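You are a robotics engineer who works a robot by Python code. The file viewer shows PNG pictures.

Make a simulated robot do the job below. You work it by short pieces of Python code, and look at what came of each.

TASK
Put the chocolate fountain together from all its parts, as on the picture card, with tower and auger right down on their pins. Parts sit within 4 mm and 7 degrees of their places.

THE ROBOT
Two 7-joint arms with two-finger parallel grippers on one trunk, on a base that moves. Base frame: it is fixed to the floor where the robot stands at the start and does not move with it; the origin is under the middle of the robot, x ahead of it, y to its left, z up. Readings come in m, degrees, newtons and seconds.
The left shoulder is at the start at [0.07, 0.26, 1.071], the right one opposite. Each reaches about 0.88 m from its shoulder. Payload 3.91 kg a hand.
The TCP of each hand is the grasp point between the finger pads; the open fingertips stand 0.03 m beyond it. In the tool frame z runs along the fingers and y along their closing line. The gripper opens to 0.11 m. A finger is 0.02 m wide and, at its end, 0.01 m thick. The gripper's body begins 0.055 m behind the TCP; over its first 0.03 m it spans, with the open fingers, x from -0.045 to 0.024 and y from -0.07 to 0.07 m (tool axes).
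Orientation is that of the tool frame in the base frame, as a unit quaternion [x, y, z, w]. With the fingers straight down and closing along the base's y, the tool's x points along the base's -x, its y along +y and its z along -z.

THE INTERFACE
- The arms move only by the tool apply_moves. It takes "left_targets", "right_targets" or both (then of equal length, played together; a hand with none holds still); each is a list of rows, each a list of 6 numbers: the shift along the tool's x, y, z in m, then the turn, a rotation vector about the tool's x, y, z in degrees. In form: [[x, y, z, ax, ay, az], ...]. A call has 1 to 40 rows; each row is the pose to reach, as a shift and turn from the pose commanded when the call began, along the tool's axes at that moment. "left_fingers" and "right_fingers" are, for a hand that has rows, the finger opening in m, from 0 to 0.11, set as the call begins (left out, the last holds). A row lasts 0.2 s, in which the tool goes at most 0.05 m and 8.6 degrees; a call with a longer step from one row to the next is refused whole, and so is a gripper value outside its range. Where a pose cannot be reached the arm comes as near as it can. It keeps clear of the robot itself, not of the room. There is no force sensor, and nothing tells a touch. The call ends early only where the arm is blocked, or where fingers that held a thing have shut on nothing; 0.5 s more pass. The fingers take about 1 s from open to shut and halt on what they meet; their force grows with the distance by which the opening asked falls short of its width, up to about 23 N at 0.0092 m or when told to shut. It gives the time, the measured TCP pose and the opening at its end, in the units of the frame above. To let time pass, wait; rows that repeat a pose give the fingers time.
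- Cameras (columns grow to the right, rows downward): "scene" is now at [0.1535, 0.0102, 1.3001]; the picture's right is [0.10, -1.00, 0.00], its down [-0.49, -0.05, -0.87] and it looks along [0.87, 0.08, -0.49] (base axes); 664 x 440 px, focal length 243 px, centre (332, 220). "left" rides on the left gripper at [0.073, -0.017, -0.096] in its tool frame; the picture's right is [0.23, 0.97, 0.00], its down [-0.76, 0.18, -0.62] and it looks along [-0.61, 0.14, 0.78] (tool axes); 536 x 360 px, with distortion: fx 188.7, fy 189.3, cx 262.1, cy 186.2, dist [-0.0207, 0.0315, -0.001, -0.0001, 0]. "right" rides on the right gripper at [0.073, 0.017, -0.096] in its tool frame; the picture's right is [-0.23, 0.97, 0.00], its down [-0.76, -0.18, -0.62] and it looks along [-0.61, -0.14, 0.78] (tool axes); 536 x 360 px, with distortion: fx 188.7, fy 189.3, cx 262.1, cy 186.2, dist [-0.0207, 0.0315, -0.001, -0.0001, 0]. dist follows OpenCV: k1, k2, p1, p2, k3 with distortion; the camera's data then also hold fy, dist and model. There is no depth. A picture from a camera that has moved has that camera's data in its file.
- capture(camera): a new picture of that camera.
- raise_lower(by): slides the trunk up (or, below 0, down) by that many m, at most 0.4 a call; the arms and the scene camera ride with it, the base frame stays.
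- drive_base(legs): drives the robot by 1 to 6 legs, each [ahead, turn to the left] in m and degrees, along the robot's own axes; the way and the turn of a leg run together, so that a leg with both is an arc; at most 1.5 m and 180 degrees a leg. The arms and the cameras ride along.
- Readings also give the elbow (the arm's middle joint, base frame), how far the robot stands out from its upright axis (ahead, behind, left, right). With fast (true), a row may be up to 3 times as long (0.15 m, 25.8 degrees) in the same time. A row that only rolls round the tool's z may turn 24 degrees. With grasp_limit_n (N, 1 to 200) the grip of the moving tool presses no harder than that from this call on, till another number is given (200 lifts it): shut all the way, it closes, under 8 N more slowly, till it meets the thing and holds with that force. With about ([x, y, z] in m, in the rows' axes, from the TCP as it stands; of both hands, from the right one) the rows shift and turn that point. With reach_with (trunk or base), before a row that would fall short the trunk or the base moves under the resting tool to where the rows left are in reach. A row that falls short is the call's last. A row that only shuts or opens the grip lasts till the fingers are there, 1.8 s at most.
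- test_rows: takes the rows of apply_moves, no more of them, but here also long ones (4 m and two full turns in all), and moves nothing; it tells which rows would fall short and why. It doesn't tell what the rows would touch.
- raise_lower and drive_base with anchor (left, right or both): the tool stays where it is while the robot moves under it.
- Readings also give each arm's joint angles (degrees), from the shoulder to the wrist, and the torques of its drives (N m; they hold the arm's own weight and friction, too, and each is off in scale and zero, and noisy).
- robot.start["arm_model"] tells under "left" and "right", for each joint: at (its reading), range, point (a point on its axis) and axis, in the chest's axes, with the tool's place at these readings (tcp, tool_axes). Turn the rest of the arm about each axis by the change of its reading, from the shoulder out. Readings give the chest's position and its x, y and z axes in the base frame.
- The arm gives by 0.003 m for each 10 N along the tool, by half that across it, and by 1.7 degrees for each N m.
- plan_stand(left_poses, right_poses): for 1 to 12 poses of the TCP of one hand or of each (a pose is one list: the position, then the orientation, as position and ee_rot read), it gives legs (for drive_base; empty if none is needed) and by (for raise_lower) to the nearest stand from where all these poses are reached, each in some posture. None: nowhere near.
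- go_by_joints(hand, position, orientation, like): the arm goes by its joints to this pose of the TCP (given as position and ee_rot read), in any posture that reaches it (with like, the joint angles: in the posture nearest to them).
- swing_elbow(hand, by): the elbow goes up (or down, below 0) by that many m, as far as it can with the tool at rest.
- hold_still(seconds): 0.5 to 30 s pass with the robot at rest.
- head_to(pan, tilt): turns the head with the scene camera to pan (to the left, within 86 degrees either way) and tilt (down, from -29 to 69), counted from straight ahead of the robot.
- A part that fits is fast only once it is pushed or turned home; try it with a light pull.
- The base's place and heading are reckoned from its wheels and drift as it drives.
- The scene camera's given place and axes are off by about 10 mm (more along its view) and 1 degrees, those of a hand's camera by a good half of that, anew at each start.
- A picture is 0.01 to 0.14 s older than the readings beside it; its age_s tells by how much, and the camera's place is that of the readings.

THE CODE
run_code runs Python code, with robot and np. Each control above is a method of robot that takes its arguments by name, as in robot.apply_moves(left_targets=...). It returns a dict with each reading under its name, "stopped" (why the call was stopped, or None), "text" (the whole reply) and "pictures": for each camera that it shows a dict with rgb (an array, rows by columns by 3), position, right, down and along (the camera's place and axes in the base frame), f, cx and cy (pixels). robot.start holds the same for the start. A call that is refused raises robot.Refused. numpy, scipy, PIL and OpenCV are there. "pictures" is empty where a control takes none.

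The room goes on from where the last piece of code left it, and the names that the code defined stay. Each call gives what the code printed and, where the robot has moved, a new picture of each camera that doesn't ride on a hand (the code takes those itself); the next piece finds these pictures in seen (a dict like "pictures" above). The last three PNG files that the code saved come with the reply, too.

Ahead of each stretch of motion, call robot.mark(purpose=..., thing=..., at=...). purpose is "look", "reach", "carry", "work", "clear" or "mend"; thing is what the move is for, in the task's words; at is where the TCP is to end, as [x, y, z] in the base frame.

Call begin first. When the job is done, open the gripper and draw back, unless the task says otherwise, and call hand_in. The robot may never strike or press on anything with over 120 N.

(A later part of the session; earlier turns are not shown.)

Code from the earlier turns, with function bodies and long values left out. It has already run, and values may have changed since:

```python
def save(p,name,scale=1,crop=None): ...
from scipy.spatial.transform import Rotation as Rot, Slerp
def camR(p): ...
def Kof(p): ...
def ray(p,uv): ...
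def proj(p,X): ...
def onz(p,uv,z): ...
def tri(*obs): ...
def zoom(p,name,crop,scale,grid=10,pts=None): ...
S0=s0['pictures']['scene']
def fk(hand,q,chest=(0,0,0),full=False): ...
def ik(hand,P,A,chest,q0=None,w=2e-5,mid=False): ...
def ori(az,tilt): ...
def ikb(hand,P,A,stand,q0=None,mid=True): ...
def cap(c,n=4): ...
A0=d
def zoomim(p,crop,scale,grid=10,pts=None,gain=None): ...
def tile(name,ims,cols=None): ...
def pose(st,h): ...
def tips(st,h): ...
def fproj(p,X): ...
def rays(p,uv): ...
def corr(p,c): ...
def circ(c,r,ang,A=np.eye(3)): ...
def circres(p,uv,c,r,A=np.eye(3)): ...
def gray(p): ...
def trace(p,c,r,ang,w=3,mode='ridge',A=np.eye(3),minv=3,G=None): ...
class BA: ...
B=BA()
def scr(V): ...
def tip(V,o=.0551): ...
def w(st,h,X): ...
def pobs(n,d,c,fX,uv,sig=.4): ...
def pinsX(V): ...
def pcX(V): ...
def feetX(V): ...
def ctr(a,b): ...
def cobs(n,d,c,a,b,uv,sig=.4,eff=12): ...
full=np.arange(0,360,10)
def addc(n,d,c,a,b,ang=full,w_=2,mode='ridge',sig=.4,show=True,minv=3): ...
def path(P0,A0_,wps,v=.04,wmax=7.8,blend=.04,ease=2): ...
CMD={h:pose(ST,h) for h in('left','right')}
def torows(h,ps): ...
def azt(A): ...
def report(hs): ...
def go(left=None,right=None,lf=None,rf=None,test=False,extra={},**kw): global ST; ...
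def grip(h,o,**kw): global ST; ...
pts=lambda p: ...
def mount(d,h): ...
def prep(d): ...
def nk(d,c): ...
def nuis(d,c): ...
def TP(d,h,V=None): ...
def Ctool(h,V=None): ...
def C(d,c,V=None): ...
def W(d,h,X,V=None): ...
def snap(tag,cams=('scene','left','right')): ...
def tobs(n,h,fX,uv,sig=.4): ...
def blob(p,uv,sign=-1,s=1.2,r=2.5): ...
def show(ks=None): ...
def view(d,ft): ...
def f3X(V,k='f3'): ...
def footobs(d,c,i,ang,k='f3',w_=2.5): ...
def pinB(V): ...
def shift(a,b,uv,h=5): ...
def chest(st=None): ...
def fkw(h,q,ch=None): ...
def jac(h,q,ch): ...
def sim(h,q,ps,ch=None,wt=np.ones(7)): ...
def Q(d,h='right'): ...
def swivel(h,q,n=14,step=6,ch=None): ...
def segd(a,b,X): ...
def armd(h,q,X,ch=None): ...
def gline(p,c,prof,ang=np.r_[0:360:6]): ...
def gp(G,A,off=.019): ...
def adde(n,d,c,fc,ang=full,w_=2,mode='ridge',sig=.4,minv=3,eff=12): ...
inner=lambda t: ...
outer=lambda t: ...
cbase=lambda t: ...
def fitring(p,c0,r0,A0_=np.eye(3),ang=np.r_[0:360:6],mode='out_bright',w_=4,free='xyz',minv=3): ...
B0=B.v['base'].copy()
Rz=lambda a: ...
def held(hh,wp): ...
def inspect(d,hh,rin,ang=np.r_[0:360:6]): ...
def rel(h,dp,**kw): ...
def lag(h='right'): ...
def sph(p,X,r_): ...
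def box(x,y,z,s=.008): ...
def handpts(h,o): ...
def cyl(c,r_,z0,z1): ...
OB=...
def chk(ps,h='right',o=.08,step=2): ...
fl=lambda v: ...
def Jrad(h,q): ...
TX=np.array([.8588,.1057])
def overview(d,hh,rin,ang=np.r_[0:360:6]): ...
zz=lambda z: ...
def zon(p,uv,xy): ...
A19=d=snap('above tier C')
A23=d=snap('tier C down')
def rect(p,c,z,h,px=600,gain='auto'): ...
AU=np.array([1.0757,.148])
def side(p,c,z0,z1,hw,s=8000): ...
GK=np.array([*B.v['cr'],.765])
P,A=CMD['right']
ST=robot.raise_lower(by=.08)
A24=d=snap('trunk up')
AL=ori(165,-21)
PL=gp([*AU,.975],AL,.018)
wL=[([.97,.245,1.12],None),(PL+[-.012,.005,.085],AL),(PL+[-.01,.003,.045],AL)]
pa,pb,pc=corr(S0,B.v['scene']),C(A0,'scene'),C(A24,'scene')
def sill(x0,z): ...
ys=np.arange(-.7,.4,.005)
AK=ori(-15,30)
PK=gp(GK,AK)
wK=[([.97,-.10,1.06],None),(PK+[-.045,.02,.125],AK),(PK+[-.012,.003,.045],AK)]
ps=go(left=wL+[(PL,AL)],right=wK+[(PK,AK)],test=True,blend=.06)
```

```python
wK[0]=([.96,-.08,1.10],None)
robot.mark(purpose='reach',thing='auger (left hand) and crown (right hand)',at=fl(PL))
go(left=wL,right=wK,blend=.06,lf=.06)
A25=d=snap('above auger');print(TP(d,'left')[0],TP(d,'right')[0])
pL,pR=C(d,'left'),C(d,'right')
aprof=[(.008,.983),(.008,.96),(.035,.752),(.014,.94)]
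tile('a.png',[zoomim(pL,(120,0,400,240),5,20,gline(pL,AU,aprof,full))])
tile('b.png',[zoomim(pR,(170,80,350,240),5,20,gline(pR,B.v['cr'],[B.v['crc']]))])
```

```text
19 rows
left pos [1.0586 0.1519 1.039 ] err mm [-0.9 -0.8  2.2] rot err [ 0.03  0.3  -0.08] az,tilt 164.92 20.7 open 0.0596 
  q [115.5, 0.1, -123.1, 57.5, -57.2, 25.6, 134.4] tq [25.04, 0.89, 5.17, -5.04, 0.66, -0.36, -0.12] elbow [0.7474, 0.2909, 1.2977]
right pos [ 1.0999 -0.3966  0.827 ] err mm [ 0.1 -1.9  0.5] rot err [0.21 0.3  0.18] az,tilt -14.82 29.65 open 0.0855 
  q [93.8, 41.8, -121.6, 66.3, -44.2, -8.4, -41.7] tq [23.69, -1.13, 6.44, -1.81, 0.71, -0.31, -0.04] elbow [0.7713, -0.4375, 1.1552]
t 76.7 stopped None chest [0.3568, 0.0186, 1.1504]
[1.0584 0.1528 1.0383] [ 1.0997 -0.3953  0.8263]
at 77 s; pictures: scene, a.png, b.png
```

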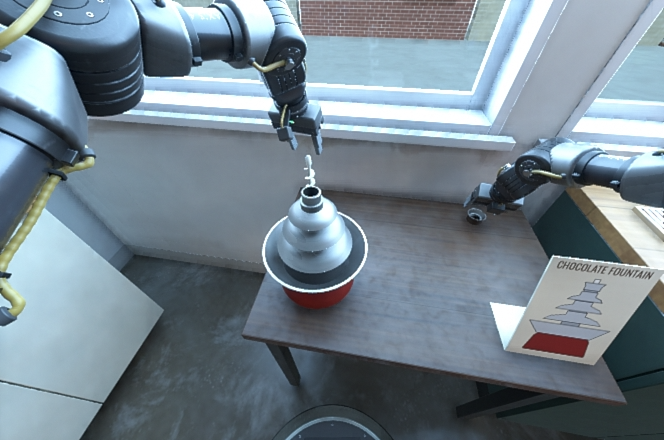

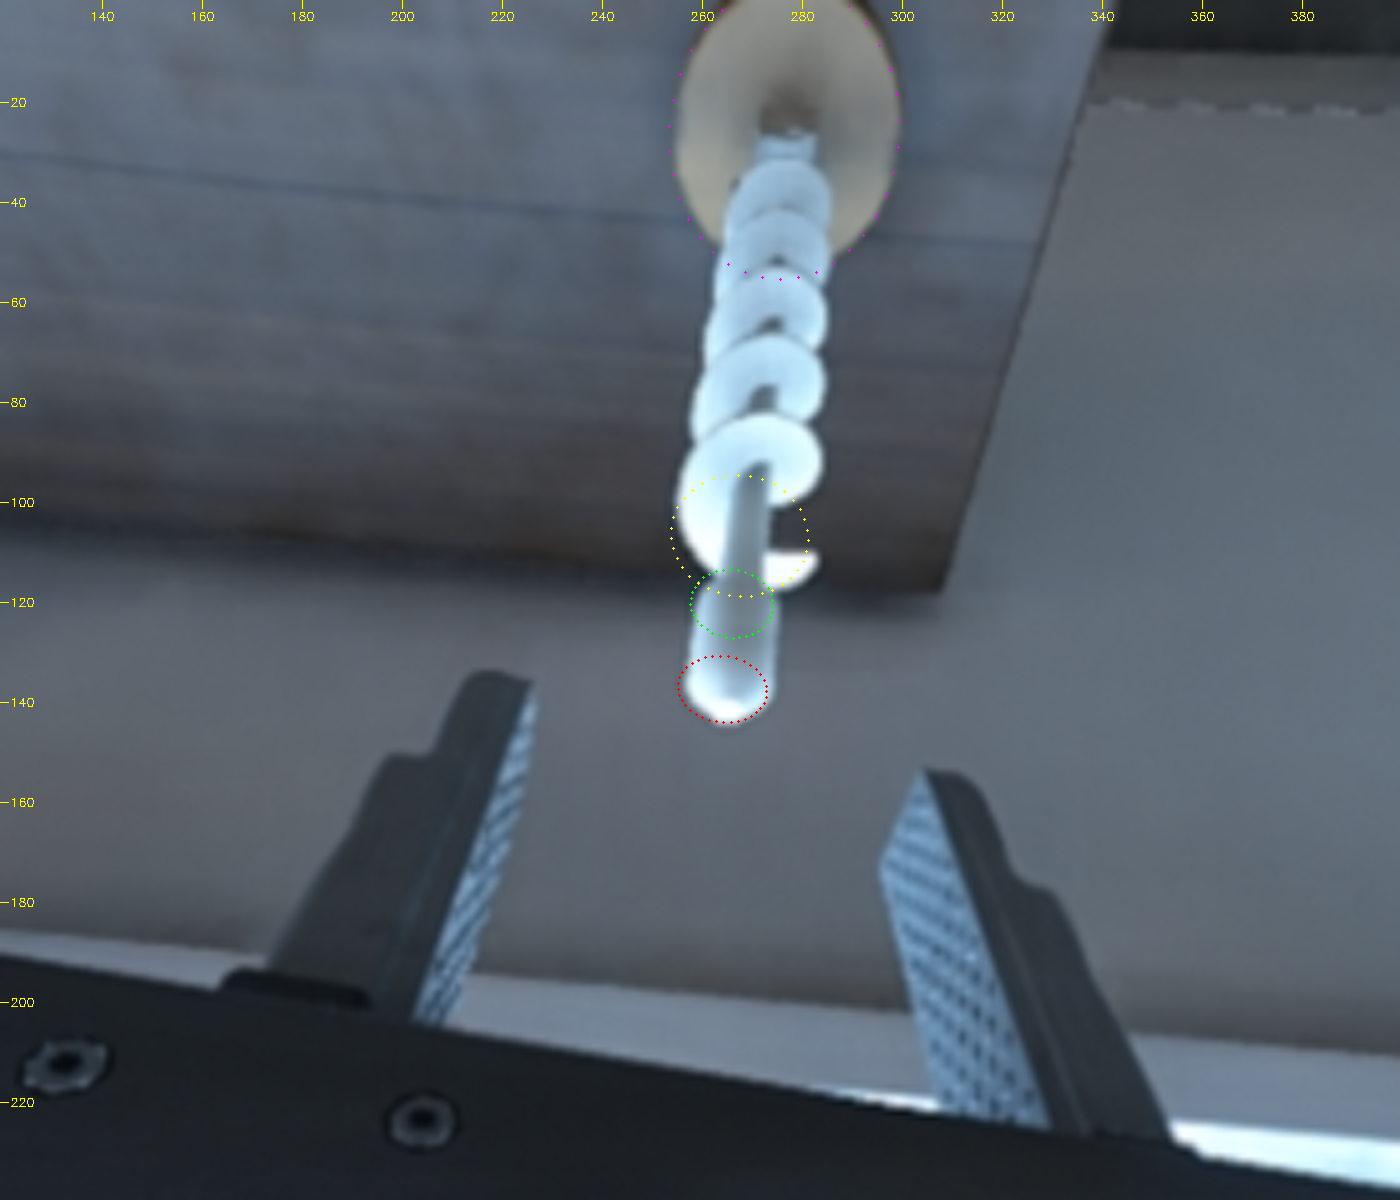

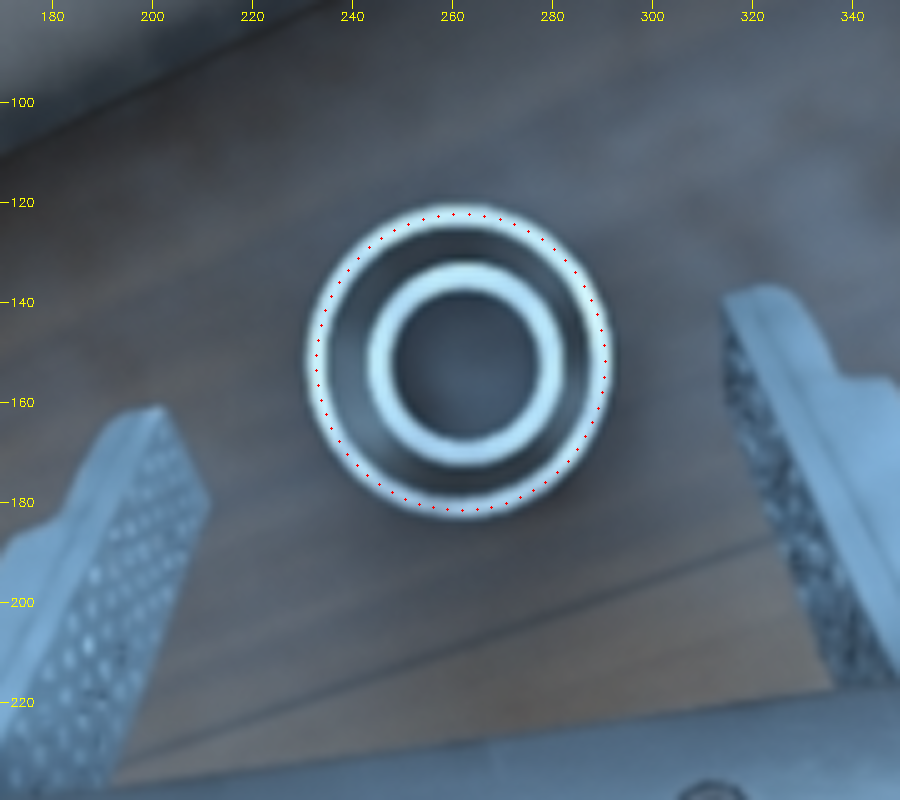

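```python
kn,_e=tri((pL,(265.4,136.8)),(C(A0,'scene'),(305.9,128.9)),(corr(S0,B.v['scene']),(317.6,171.4)));print(kn,_e)
CMD['left']=TP(A25,'left')
KN=np.array([(kn[0]+AU[0])/2,.149]);PL=gp([*KN,.978],AL,.018);print(PL)
go(left=[(PL,AL)],v=.022)
A26=d=snap('at auger');print(TP(d,'left')[0])
pL=C(d,'left')
tile('a.png',[zoomim(pL,(190,0,350,240),5,20,gline(pL,KN,aprof[:2],full)+gline(pL,AU,aprof[2:],full))])
```

```text
[1.074  0.1496 0.9836] [array([ 0.3, -0.1]), array([-0.3, -0. ]), array([0.3, 0. ])]
[1.0686 0.1507 0.9948]
4 rows
left pos [1.0695 0.1501 0.9946] err mm [ 0.9 -0.6 -0.2] rot err [ 0.06 -0.16  0.06] az,tilt 165.06 21.13 open 0.0596 
  q [110.5, -0.6, -123.5, 55.4, -55.0, 22.1, 133.7] tq [25.97, 0.35, 5.52, -4.86, 0.83, -0.42, -0.11] elbow [0.7621, 0.288, 1.2654]
t 77.8 stopped None chest [0.3572, 0.0186, 1.1504]
[1.0696 0.1502 0.9943]
at 78 s; pictures: scene, a.png
```

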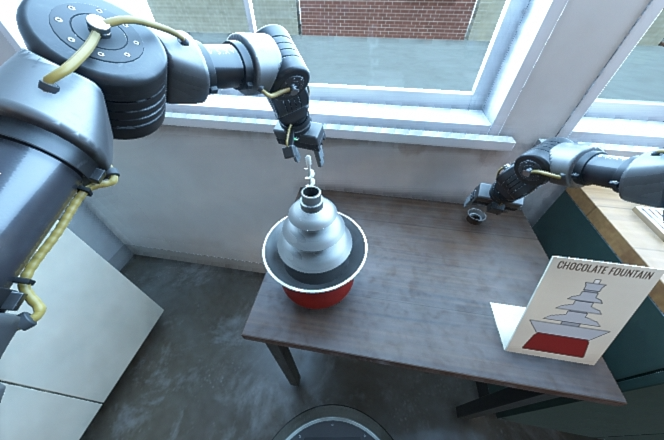

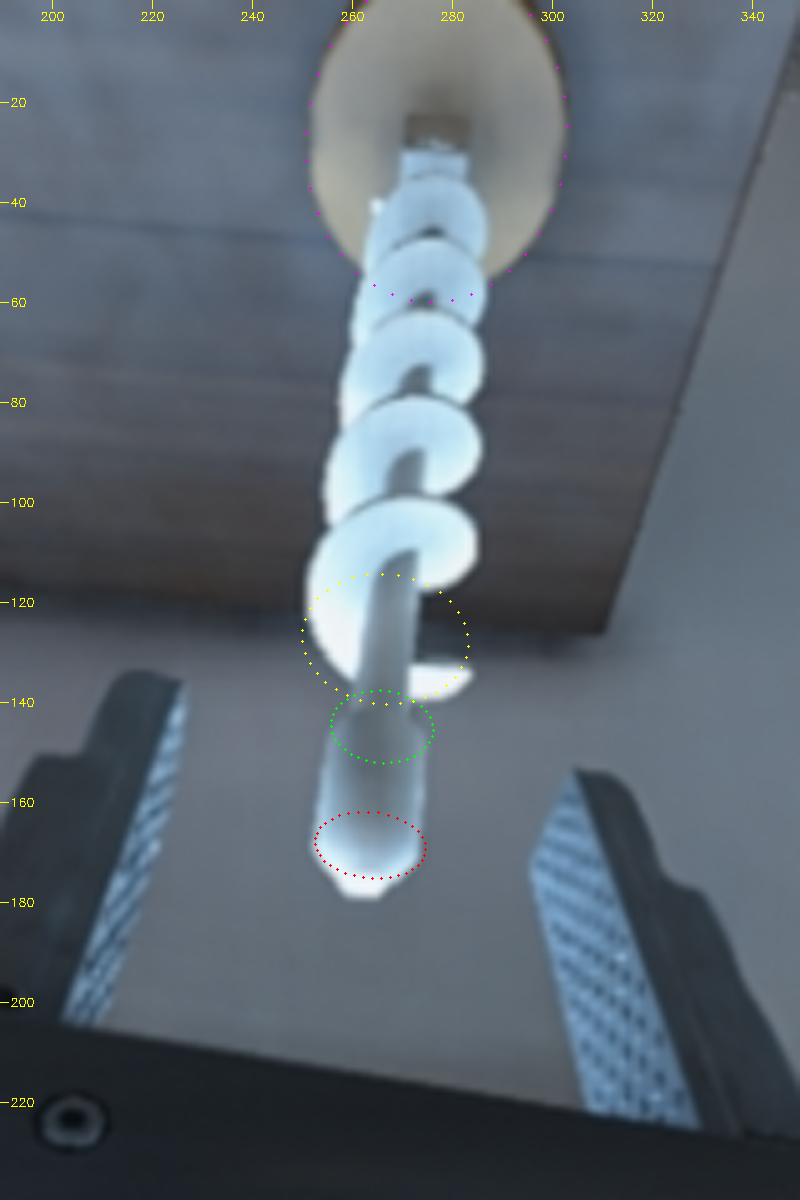

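```python
grip('left',0.0)
A27=d=snap('auger gripped',('left','scene'));P7,R7=TP(d,'left');CMD['left']=(P7,R7)
print([shift(A26['left'],d['left'],u,8) for u in((276,30),(275,55),(270,105),(263,172),(300,25))])
hU=R7.T@(np.array([*AU,.752])-P7);print('socket in hand',hU)
wU=held(hU,[([*AU,.785],R7),([*AU,.90],R7),([.985,.131,1.066],R7),([*TX,1.066],R7),([*TX,1.053],R7)]);bl=[.005,.06,.06,.006]
ps=go(left=wU+held(hU,[([*TX,.84],R7)]),test=True,blend=bl+[.004]);chk(ps,'left',o=.016)
tile('a.png',[zoomim(C(d,'left'),(190,0,350,240),4,20)])
```

```text
left pos [1.0698 0.1504 0.9946] err mm [ 1.2 -0.3 -0.2] rot err [ 0.08 -0.16 -0.05] az,tilt 164.95 21.13 open 0.0139 
  q [110.5, -0.7, -123.5, 55.2, -54.9, 22.2, 133.6] tq [25.72, 1.34, 5.32, -4.26, 0.71, -0.41, -0.08] elbow [0.7633, 0.2889, 1.2663]
t 78.8 stopped None chest [0.3568, 0.0187, 1.1504]
[array([-0.2, -0.7]), array([ 0.2, -0.5]), array([ 0.3, -0.4]), array([0.9, 1.4]), array([-0.1, -0.3])]
socket in hand [ 0.0817 -0.0015  0.2281]
19 rows: every row is in reach
[1.07 0.15 1.01] [ 112.   -1. -123.   55.  -56.   24.  133.] card 0.494/0.531 fount 0.066/0.139 auger 0.001/0.148 sill 0.132/0.193
[1.07  0.15  1.082] [ 118.   -4. -125.   49.  -60.   33.  130.] card 0.510/0.556 fount 0.105/0.196 auger 0.060/0.217 sill 0.146/0.193
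[1.057 0.148 1.158] [ 124.   -7. -129.   42.  -64.   44.  127.] card 0.531/0.581 fount 0.167/0.258 auger 0.137/0.294 sill 0.163/0.205
[1.023 0.142 1.229] [ 132.   -8. -130.   43.  -68.   51.  126.] card 0.548/0.608 fount 0.208/0.313 auger 0.211/0.371 sill 0.197/0.240
[0.98  0.133 1.29 ] [ 140.   -9. -131.   45.  -72.   57.  124.] card 0.565/0.633 fount 0.235/0.359 auger 0.280/0.441 sill 0.239/0.290
[0.912 0.12  1.308] [ 145.   -0. -113.   62.  -81.   45.  132.] card 0.547/0.644 fount 0.235/0.382 auger 0.321/0.483 sill 0.306/0.359
[0.853 0.108 1.289] [ 145.    7. -100.   82.  -82.   37.  148.] card 0.518/0.621 fount 0.214/0.366 auger 0.335/0.494 sill 0.364/0.413
[0.853 0.108 1.21 ] [137.  11. -97.  97. -77.  26. 160.] card 0.479/0.566 fount 0.134/0.287 auger 0.273/0.427 sill 0.364/0.406
[0.853 0.108 1.13 ] [129.  12. -98. 107. -74.  16. 168.] card 0.443/0.517 fount 0.054/0.209 auger 0.223/0.364 sill 0.362/0.406
[0.853 0.108 1.082] [ 125.   12. -100.  111.  -72.   10.  171.] card 0.422/0.491 fount 0.008/0.163 auger 0.202/0.330 sill 0.351/0.406
at 79 s; pictures: scene, a.png
```

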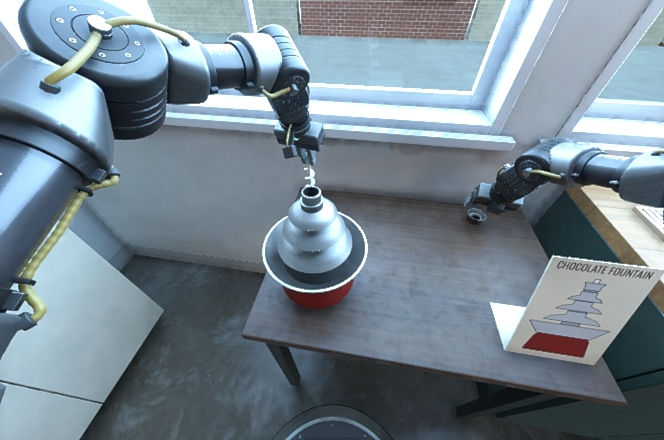

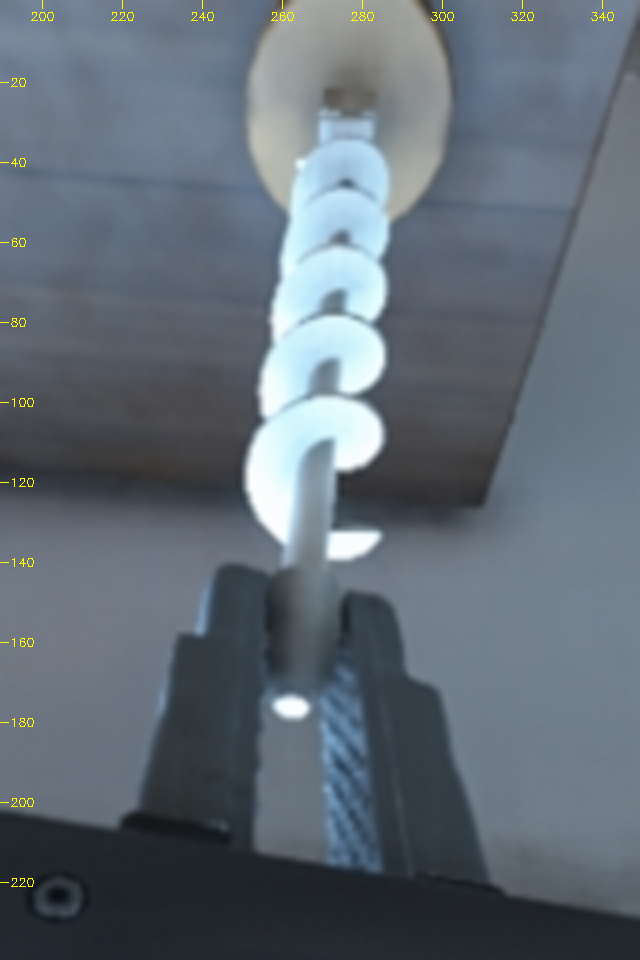

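```python
robot.mark(purpose='carry',thing='auger',at=fl(ps['left'][-1][0]))
go(left=held(hU,[([*AU,.79],R7)]),v=.018)
d=snap('auger off stand',('left',));pL=C(d,'left')
cs,r_,A_,uv,e=fitring(pL,[*AU,.752],.0345,ang=np.r_[40:130:6,215:300:6],mode='out_dark',w_=6,free='xyz');print('stand',cs,e,[shift(A27['left'],d['left'],u,8) for u in((276,40),(275,55),(270,105),(263,172))])
if cs[2]<.765:
    go(left=wU[1:],blend=bl[1:],v=.035)
    A28=d=snap('auger over tower');P8,R8=TP(d,'left');print('socket',P8+R8@hU,[shift(A27['left'],d['left'],u,8) for u in((276,40),(275,55),(270,105),(263,172))])
    pL,pS=C(d,'left'),C(d,'scene')
    pts=lambda p:(fproj(p,circ([*TX,1.044],.0166,full)),fproj(p,circ(P8+R8@hU,.012,np.r_[42:400:90])))
    tile('a.png',[zoomim(pL,(230,0,320,90),8,10,pts(pL)),zoomim(pS,(280,150,345,215),11,10,pts(pS))])
```

```text
4 rows
left pos [1.0688 0.1501 1.0324] err mm [-1.  -0.4  0.2] rot err [-0.03  0.07  0.13] az,tilt 165.06 21.13 open 0.0139 
  q [113.6, -1.5, -122.8, 53.2, -57.9, 25.7, 132.1] tq [25.79, 0.76, 4.74, -5.07, 0.68, -0.3, -0.15] elbow [0.7582, 0.2838, 1.286]
t 80.1 stopped None chest [0.3569, 0.0189, 1.1504]
stand [1.0778 0.1493 0.7461] 0.18891077725412653 [array([0. , 0.1]), array([0. , 0.2]), array([0., 0.]), array([ 0.1, -0.1])]
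15 rows
left pos [0.8537 0.1083 1.294 ] err mm [ 0.8  0.1 -1.2] rot err [-0.1  0.2 -0. ] az,tilt 164.93 21.03 open 0.0139 
  q [150.8, 6.0, -109.9, 83.6, -71.2, 43.5, 151.0] tq [15.85, 2.83, 4.21, -6.58, 0.46, -0.4, -0.16] elbow [0.5953, 0.3121, 1.4776]
t 83.6 stopped None chest [0.3562, 0.0187, 1.1509]
socket [0.8601 0.1058 1.0521] [array([0.1, 0.1]), array([-0.8,  0.2]), array([-0.1,  0.1]), array([-0.7,  0.9])]
at 84 s; pictures: scene, a.png
```

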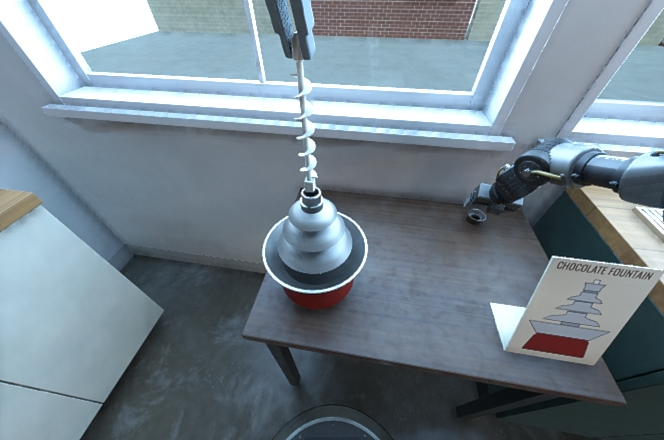

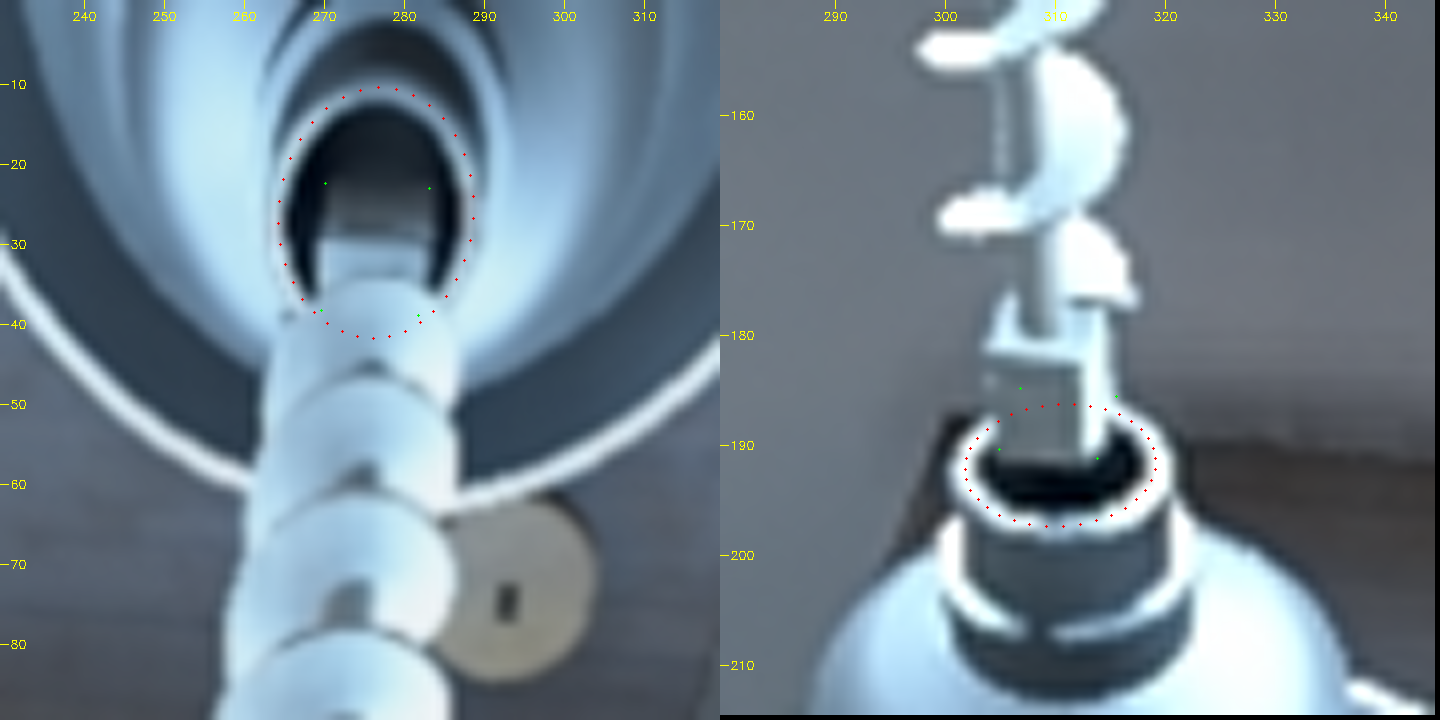

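```python
a1=tri((pL,(282.5,29.5)),(pS,(303.9,181.6)));a2=tri((pL,(269.2,29.2)),(pS,(312.5,182.3)));print(a1,a2)
sc=(a1[0]+a2[0])/2+.0085*np.array([np.cos(-.05),np.sin(-.05),0]);print('socket top centre',sc)
for p,ang in((pL,np.r_[60:300:6]),(pS,np.r_[50:310:6])):
    print(fitring(p,[*TX,1.044],.0166,ang=ang,mode='ridge',w_=2,free='xy')[0::4])
print('knob',P8+R8@(R7.T@(np.array([1.0747,.149,.9836])-P7)))
print('socket bottom edge z',zon(pS,(308.7,191.5),((a1[0]+a2[0])/2)[:2]))
```

```text
(array([0.8513, 0.1146, 1.0731]), [array([ 0.1, -0.1]), array([ 0.1, -0. ])]) (array([0.8504, 0.0983, 1.0735]), [array([ 0.4, -0.2]), array([ 0.3, -0.1])])
socket top centre [0.8593 0.106  1.0733]
(array([0.8593, 0.1052, 1.044 ]), np.float64(0.10555588765296604))
(array([0.8586, 0.1053, 1.044 ]), np.float64(0.18915854308124386))
knob [0.8594 0.107  1.2837]
socket bottom edge z [0.8507 0.1074 1.051 ]
at 84 s; pictures: none, as the robot has not moved
```

```python
CMD['left']=(P8,R8);RU=Rot.from_euler('x',.2,degrees=True).as_matrix()@R8
zu=lambda z:P8+[-.0004,-.0015,z-1.0515]
def slip(d): return np.array([shift(A28['left'],d['left'],u,7) for u in((270,105),(275,135),(263,174))])
go(left=[(zu(1.04),RU),(zu(1.005),RU)],v=.014,blend=.003)
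d=snap('auger entering',('left',));print(slip(d))
if lag('left')<.003 and abs(slip(d)).max()<1.5:
    go(left=[(zu(.863),RU)],v=.022)
A29=d=snap('auger above pin');P9,R9=TP(d,'left');print('socket',P9+R9@hU,slip(d))
def aview(d):
    pL,pS=C(d,'left'),C(d,'scene');pts=lambda p:(fproj(p,circ([*TX,1.044],.0166,full)),)
    tile('a.png',[zoomim(pL,(215,70,325,190),6,10,pts(pL)),zoomim(pS,(280,150,345,215),11,10,pts(pS))])
aview(d)
```

```text
5 rows
left pos [0.8524 0.107  1.2499] err mm [-1.8 -0.   2.1] rot err [-0.14 -0.    0.03] az,tilt 164.95 21.13 open 0.0139 
  q [146.9, 8.4, -107.8, 92.1, -68.1, 36.7, 158.0] tq [15.36, 2.78, 5.12, -5.9, 0.45, -0.58, -0.08] elbow [0.6149, 0.3291, 1.4622]
t 85.2 stopped None chest [0.3559, 0.0176, 1.1501]
[[ 0.   0. ]
 [ 0.1  0. ]
 [-0.2 -0.9]]
9 rows
left pos [0.853  0.1069 1.1082] err mm [-1.2 -0.1  2.4] rot err [-0.14 -0.    0.03] az,tilt 164.95 21.13 open 0.0139 
  q [133.9, 10.6, -108.7, 109.8, -61.4, 16.2, 171.4] tq [18.34, 2.1, 6.52, -4.93, 0.23, -0.43, -0.16] elbow [0.6749, 0.3472, 1.4105]
t 87.4 stopped None chest [0.3558, 0.0178, 1.1506]
socket [0.8585 0.1042 0.8648] [[ 0.7  1.5]
 [-0.3  0. ]
 [ 1.9 -1.9]]
at 87 s; pictures: scene, a.png
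```

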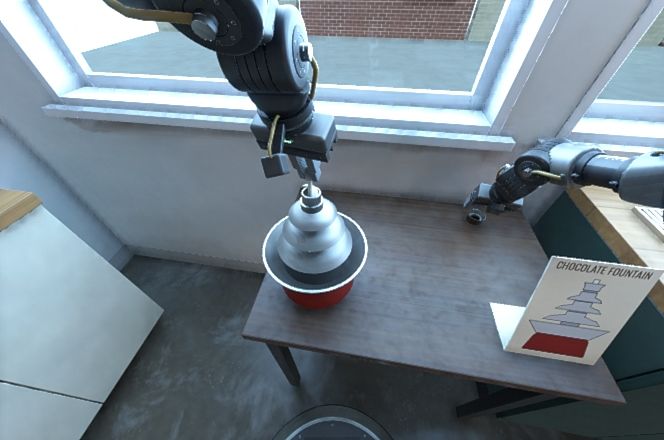

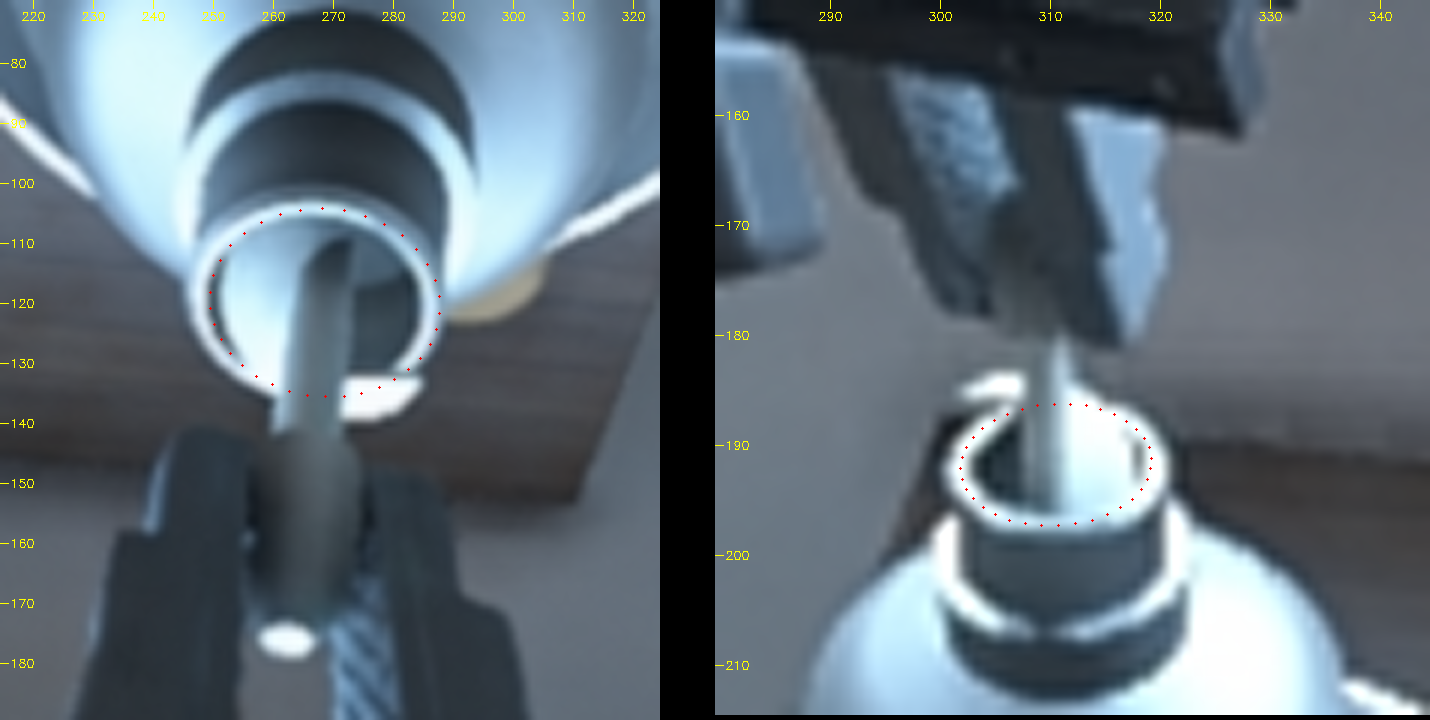

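```python
CMD['left']=(P9,R9);zu=lambda z:P9+[.0007,.0003,z-.8645]
print(robot.test_rows(left_targets=torows('left',[(zu(.85),R9),(zu(.836),R9)]))['text'])
robot.mark(purpose='work',thing='auger',at=fl(zu(.84)))
go(left=[(zu(.861),R9),(zu(.845),R9)],v=.007,blend=.001)
if lag('left')<.0025:
    go(left=[(zu(.837),R9)],v=.006)
A30=d=snap('auger down');P,R=TP(d,'left');print('socket',P+R@hU,slip(d))
aview(d)
```

```text
every row is in reach
5 rows
left pos [0.8542 0.1067 1.0869] err mm [ 0.8 -0.3 -0.6] rot err [-0.01  0.05 -0.  ] az,tilt 164.95 21.13 open 0.0139 
  q [131.6, 10.3, -109.2, 111.0, -61.0, 13.2, 172.3] tq [18.01, 1.63, 6.32, -4.7, 0.32, -0.58, -0.12] elbow [0.6849, 0.3497, 1.3944]
t 88.8 stopped None chest [0.356, 0.0178, 1.1506]
3 rows
left pos [0.8535 0.1069 1.0827] err mm [ 0.1 -0.1  3.2] rot err [ 0.19 -0.33 -0.08] az,tilt 164.87 21.46 open 0.0139 
  q [130.2, 10.4, -108.0, 111.3, -62.6, 11.8, 172.4] tq [15.08, 1.01, 5.01, -2.97, 0.01, 0.12, -0.16] elbow [0.6906, 0.3522, 1.3885]
t 89.7 stopped None chest [0.3555, 0.0173, 1.1505]
socket [0.8609 0.1046 0.8406] [[ 2.  -2. ]
 [-1.   0.5]
 [ 1.6 -1.7]]
at 90 s; pictures: scene, a.png
```

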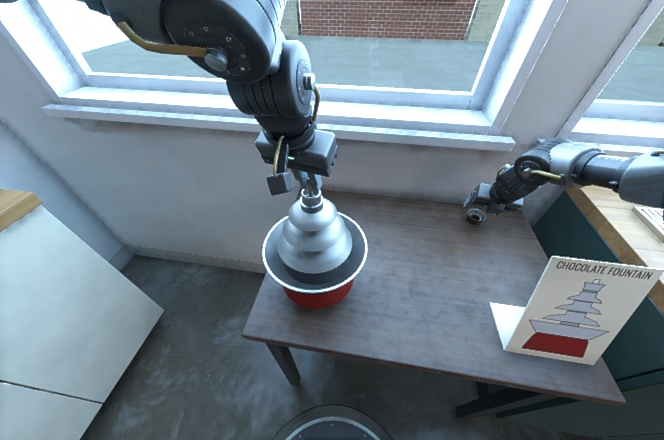

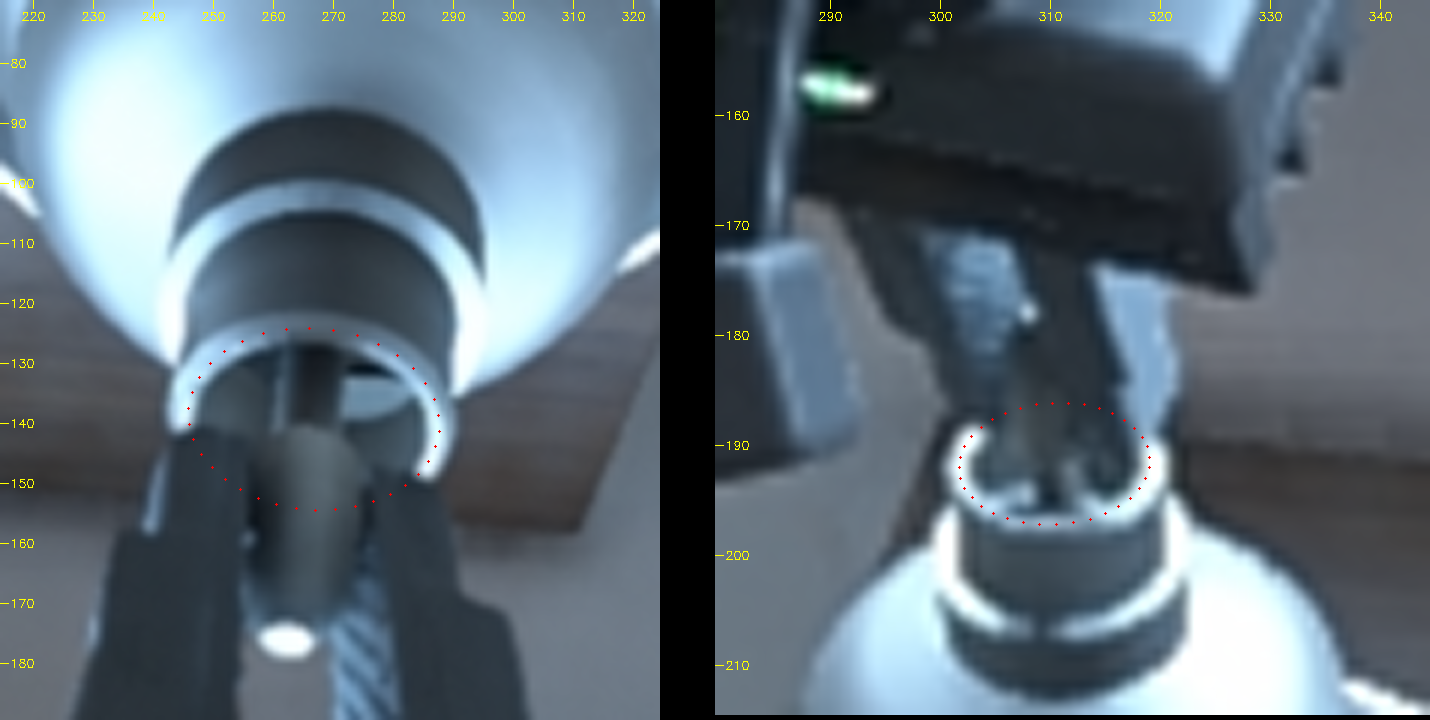

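```python
pR=C(A30,'right');c,r_,A_,uv,e=fitring(pR,[*B.v['cr'],.7665],.0278,mode='ridge',free='xyr');print('crown',c,r_,e,len(uv));rK=r_
assert e<.4 and len(uv)>50
P,A=CMD['left'];home=np.array([.80,.34,1.17])
robot.mark(purpose='clear',thing='auger',at=fl(home))
ST=robot.apply_moves(left_targets=torows('left',[(P+[0,0,.003],A),(P+[0,0,.0032],A)]),left_fingers=.06);CMD['left']=(P+[0,0,.0032],A);report(['left'])
assert ST['left_opening']>.04
A31=snap('auger released',('left',))
CMD['right']=TP(A30,'right');PK=gp([c[0],c[1],.7655],AK)
wl=[(P+[-.008,.002,.065],A),(home,ori(165,-21))]
ps=go(left=wl,right=[(PK,AK)],test=True,blend=.025,v=.03)
if 'every row' in robot.test_rows(left_targets=torows('left',ps['left']))['text']:
    go(left=wl,right=[(PK,AK)],blend=.025,v=.03)
    A32=d=snap('at crown');pR=C(d,'right')
    cc,r_,A_,uv,e=fitring(pR,c,rK,mode='ridge',free='xyz',w_=5);print('crown',cc,e,len(uv))
    tile('a.png',[zoomim(pR,(170,80,350,240),4,20,(uv,)),zoomim(C(d,'scene'),(255,160,375,320),5,20)])
```

```text
crown [ 1.121  -0.4     0.7665] 0.02739028031573297 0.25815965212812014 60
left pos [0.8531 0.1065 1.0831] err mm [-0.3 -0.5  0.4] rot err [-0.12  0.07 -0.02] az,tilt 164.93 21.15 open 0.0605 
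  q [130.2, 10.6, -107.8, 111.0, -62.6, 12.4, 172.1] tq [18.12, 1.04, 6.62, -4.67, 0.27, -0.43, -0.14] elbow [0.6912, 0.3532, 1.3873]
t 90.6 stopped None chest [0.3561, 0.0178, 1.1504]
12 rows: every row is in reach
12 rows
left pos [0.7993 0.3407 1.1711] err mm [-0.7  0.7  1.1] rot err [-0.01 -0.17 -0.2 ] az,tilt 164.8 21.16 open 0.0605 
  q [146.1, 44.9, -112.4, 119.9, -73.5, 25.7, 145.7] tq [13.33, -8.15, 6.58, -4.93, 0.51, -0.49, -0.07] elbow [0.5464, 0.5473, 1.3809]
right pos [ 1.1145 -0.3965  0.7824] err mm [2.7 1.1 0.4] rot err [ 0.01  0.08 -0.1 ] az,tilt -15.1 29.92 open 0.0855 
  q [87.2, 38.1, -121.5, 57.2, -38.9, -6.2, -43.9] tq [25.08, 1.19, 5.34, -2.18, 0.76, -0.29, 0.01] elbow [0.7836, -0.4167, 1.1188]
t 93.6 stopped None chest [0.3573, 0.0169, 1.1506]
crown [ 1.1218 -0.4003  0.7707] 0.16788354149935147 57
at 94 s; pictures: scene, a.png
```

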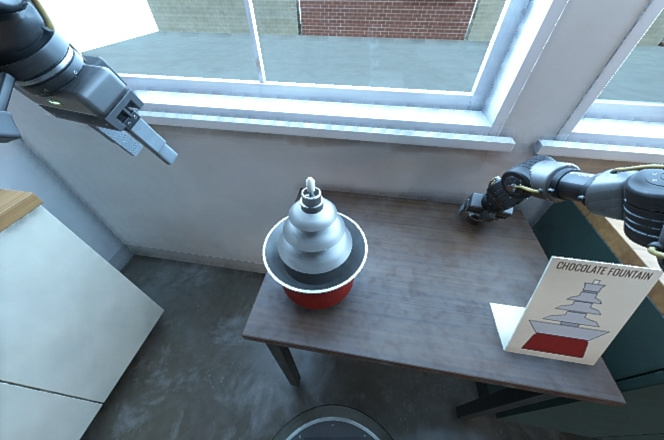

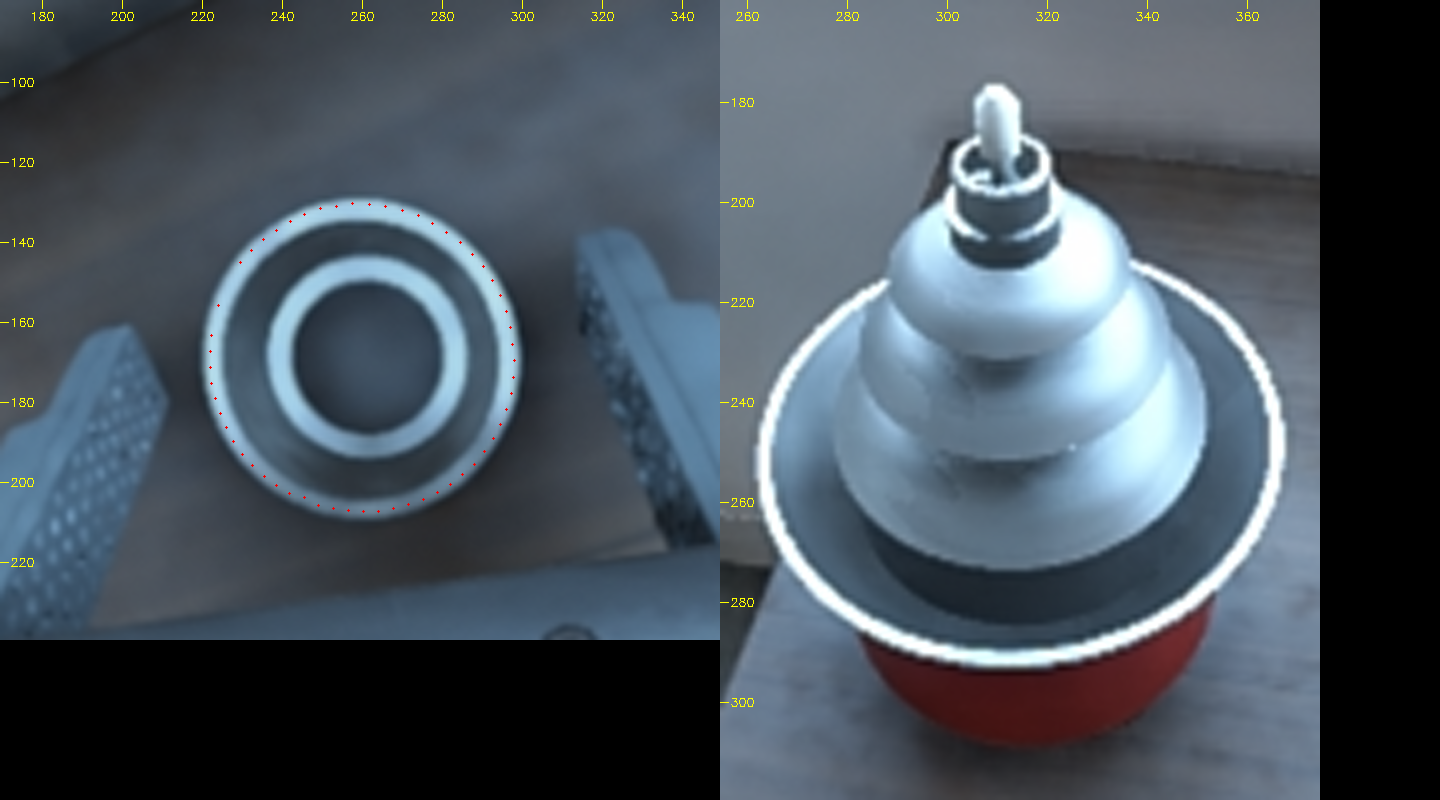

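```python
robot.mark(purpose='reach',thing='crown',at=fl(PK))
c,rK,A_,uv,e=fitring(pR,[cc[0],cc[1],.7665],.0295,mode='out_dark',free='xyr',w_=2.5);print('outer',c,rK,e)
ci,rI,A_,uvi,e=fitring(pR,[c[0],c[1],.752],.0152,mode='out_bright',free='xyr',w_=2.5);print('hole',ci,rI,e)
grip('right',0.0)
A33=d=snap('crown gripped',('right',));P7,R7=TP(d,'right');pR=C(d,'right')
c,r_,A_,uv,e=fitring(pR,c,rK,mode='out_dark',free='xyz',w_=3,ang=np.r_[-70:40:5,110:220:5]);hK=R7.T@(c-P7);print('outer',c,e,hK)
ci,r_,A_,uvi,e=fitring(pR,[c[0],c[1],.752],rI,mode='out_bright',free='xy',w_=2.5);print('hole',ci,e)
tile('a.png',[zoomim(pR,(170,80,350,240),4,20,(uv,uvi))])
CMD['right']=(P7,R7);AF=Rz(55)@R7
OB.pop('auger');OB['fount']=np.r_[OB['fount'],cyl(B0,.008,1.044,1.08)]
wK2=held(hK,[([c[0]-.004,c[1]+.001,.80],R7),([1.06,-.35,.91],Rz(5)@R7),([.93,-.03,1.13],Rz(40)@R7),([*TX,1.13],AF),([*TX,1.083],AF)]);bl=[.02,.06,.06,.018]
ps=go(right=wK2+held(hK,[([*TX,1.06],AF)]),test=True,blend=bl+[.01]);chk(ps,o=.058)
```

```text
outer [ 1.1217 -0.3994  0.7665] 0.02924550758511517 0.10333055440660233
hole [ 1.1217 -0.3993  0.752 ] 0.015587381667752042 0.0771492476458411
right pos [ 1.1136 -0.3981  0.7821] err mm [ 1.8 -0.5  0.1] rot err [ 0.06 -0.18  0.03] az,tilt -14.97 30.16 open 0.0549 
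  q [87.2, 38.2, -121.5, 57.3, -38.9, -6.3, -43.9] tq [24.57, 1.08, 5.19, -1.88, 0.7, -0.35, 0.04] elbow [0.7836, -0.4167, 1.1188]
t 94.7 stopped None chest [0.3571, 0.0171, 1.1506]
outer [ 1.1209 -0.3997  0.7665] 0.08021138385532621 [-0.0007 -0.0002  0.0175]
hole [ 1.1209 -0.3995  0.752 ] 0.1066196853730603
22 rows: every row is in reach
[ 1.103 -0.392  0.826] [  93.   41. -121.   66.  -44.   -9.  -42.] card 0.196/0.093 fount 0.318/0.329 sill 0.035/0.118
[ 1.07  -0.364  0.89 ] [ 102.   46. -119.   82.  -53.  -13.  -38.] card 0.169/0.134 fount 0.291/0.322 sill 0.074/0.161
[ 1.041 -0.32   0.944] [ 109.   46. -117.   93.  -60.  -13.  -33.] card 0.148/0.141 fount 0.260/0.315 sill 0.130/0.211
[ 1.016 -0.261  0.987] [ 114.   43. -115.  101.  -65.  -11.  -28.] card 0.148/0.170 fount 0.226/0.299 sill 0.154/0.245
[ 0.991 -0.2    1.029] [ 118.   39. -111.  107.  -68.   -7.  -24.] card 0.169/0.214 fount 0.205/0.272 sill 0.179/0.272
[ 0.966 -0.14   1.071] [ 122.   33. -107.  109.  -70.   -2.  -22.] card 0.209/0.264 fount 0.179/0.243 sill 0.209/0.299
[ 0.941 -0.079  1.114] [ 126.   27. -103.  109.  -71.    3.  -21.] card 0.263/0.282 fount 0.142/0.229 sill 0.237/0.324
[ 0.913 -0.016  1.142] [ 128.   20. -100.  107.  -71.    8.  -20.] card 0.317/0.296 fount 0.087/0.218 sill 0.268/0.351
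[0.878 0.052 1.146] [129.  13. -97. 106. -69.   9. -20.] card 0.366/0.304 fount 0.036/0.198 sill 0.308/0.384
[0.853 0.1   1.122] [126.   7. -96. 107. -66.   6. -19.] card 0.393/0.304 fount 0.024/0.169 sill 0.337/0.407
[0.853 0.1   1.076] [122.   6. -98. 110. -64.  -0. -17.] card 0.374/0.291 fount 0.011/0.127 sill 0.327/0.393
at 95 s; pictures: scene, a.png
```

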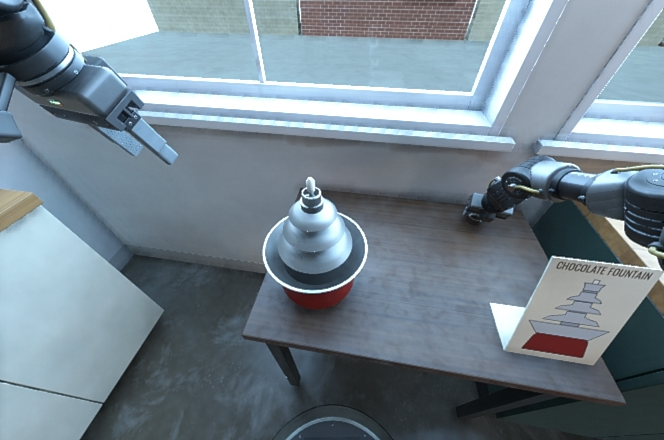

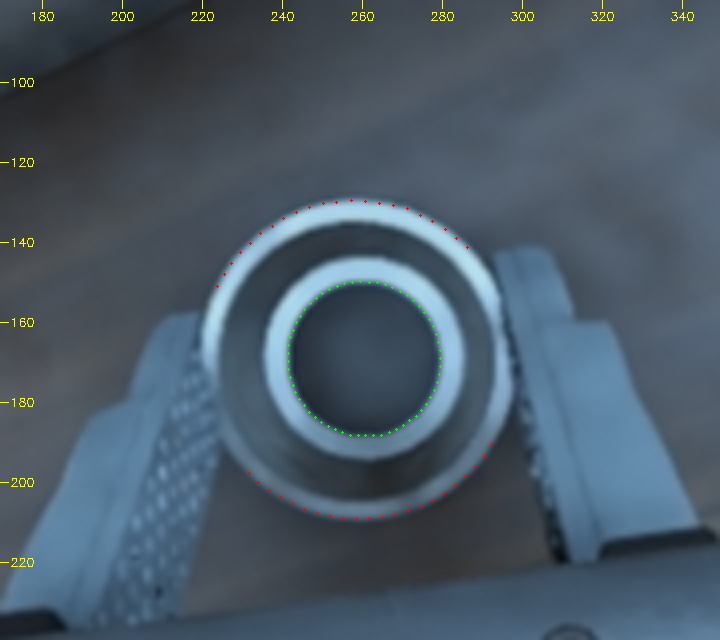

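```python
robot.mark(purpose='carry',thing='crown',at=fl(ps['right'][-1][0]))
go(right=wK2,blend=bl,v=.038)
A34=d=snap('crown over tower');P8,R8=TP(d,'right');pR=C(d,'right');pS=C(d,'scene')
c,r_,A_,uv,e=fitring(pR,P8+R8@hK,rK,mode='any',free='xy',w_=2,ang=np.r_[-15:95:5,165:275:5],minv=1);print('outer',c,e,R8.T@(c-P8))
ci,r_,A_,uvi,e=fitring(pR,c-[0,0,.0145],rI,mode='out_bright',free='xy',w_=2);print('hole',ci,e)
tile('a.png',[zoomim(pR,(210,120,310,220),7,10,(uv,uvi,fproj(pR,circ([*TX,1.044],.0157,full)))),zoomim(pS,(280,150,345,215),11,10,(fproj(pS,circ(c,rK,full)),fproj(pS,circ([*TX,1.044],.0166,full))))])
```

```text
22 rows
right pos [0.8504 0.1023 1.0971] err mm [-2.3  2.  -1.4] rot err [-0.43 -0.1  -0.04] az,tilt 39.99 29.87 open 0.0549 
  q [124.3, 6.5, -97.4, 108.5, -65.2, 2.8, -17.8] tq [18.88, 3.3, 6.65, -3.54, 0.32, -0.5, 0.03] elbow [0.7641, -0.217, 1.3622]
t 99.6 stopped None chest [0.3569, 0.0174, 1.1506]
outer [0.8566 0.1068 1.0815] 0.25945869265167587 [-0.0008 -0.0002  0.0175]
hole [0.8565 0.1069 1.067 ] 0.2653625970433526
at 100 s; pictures: scene, a.png
```

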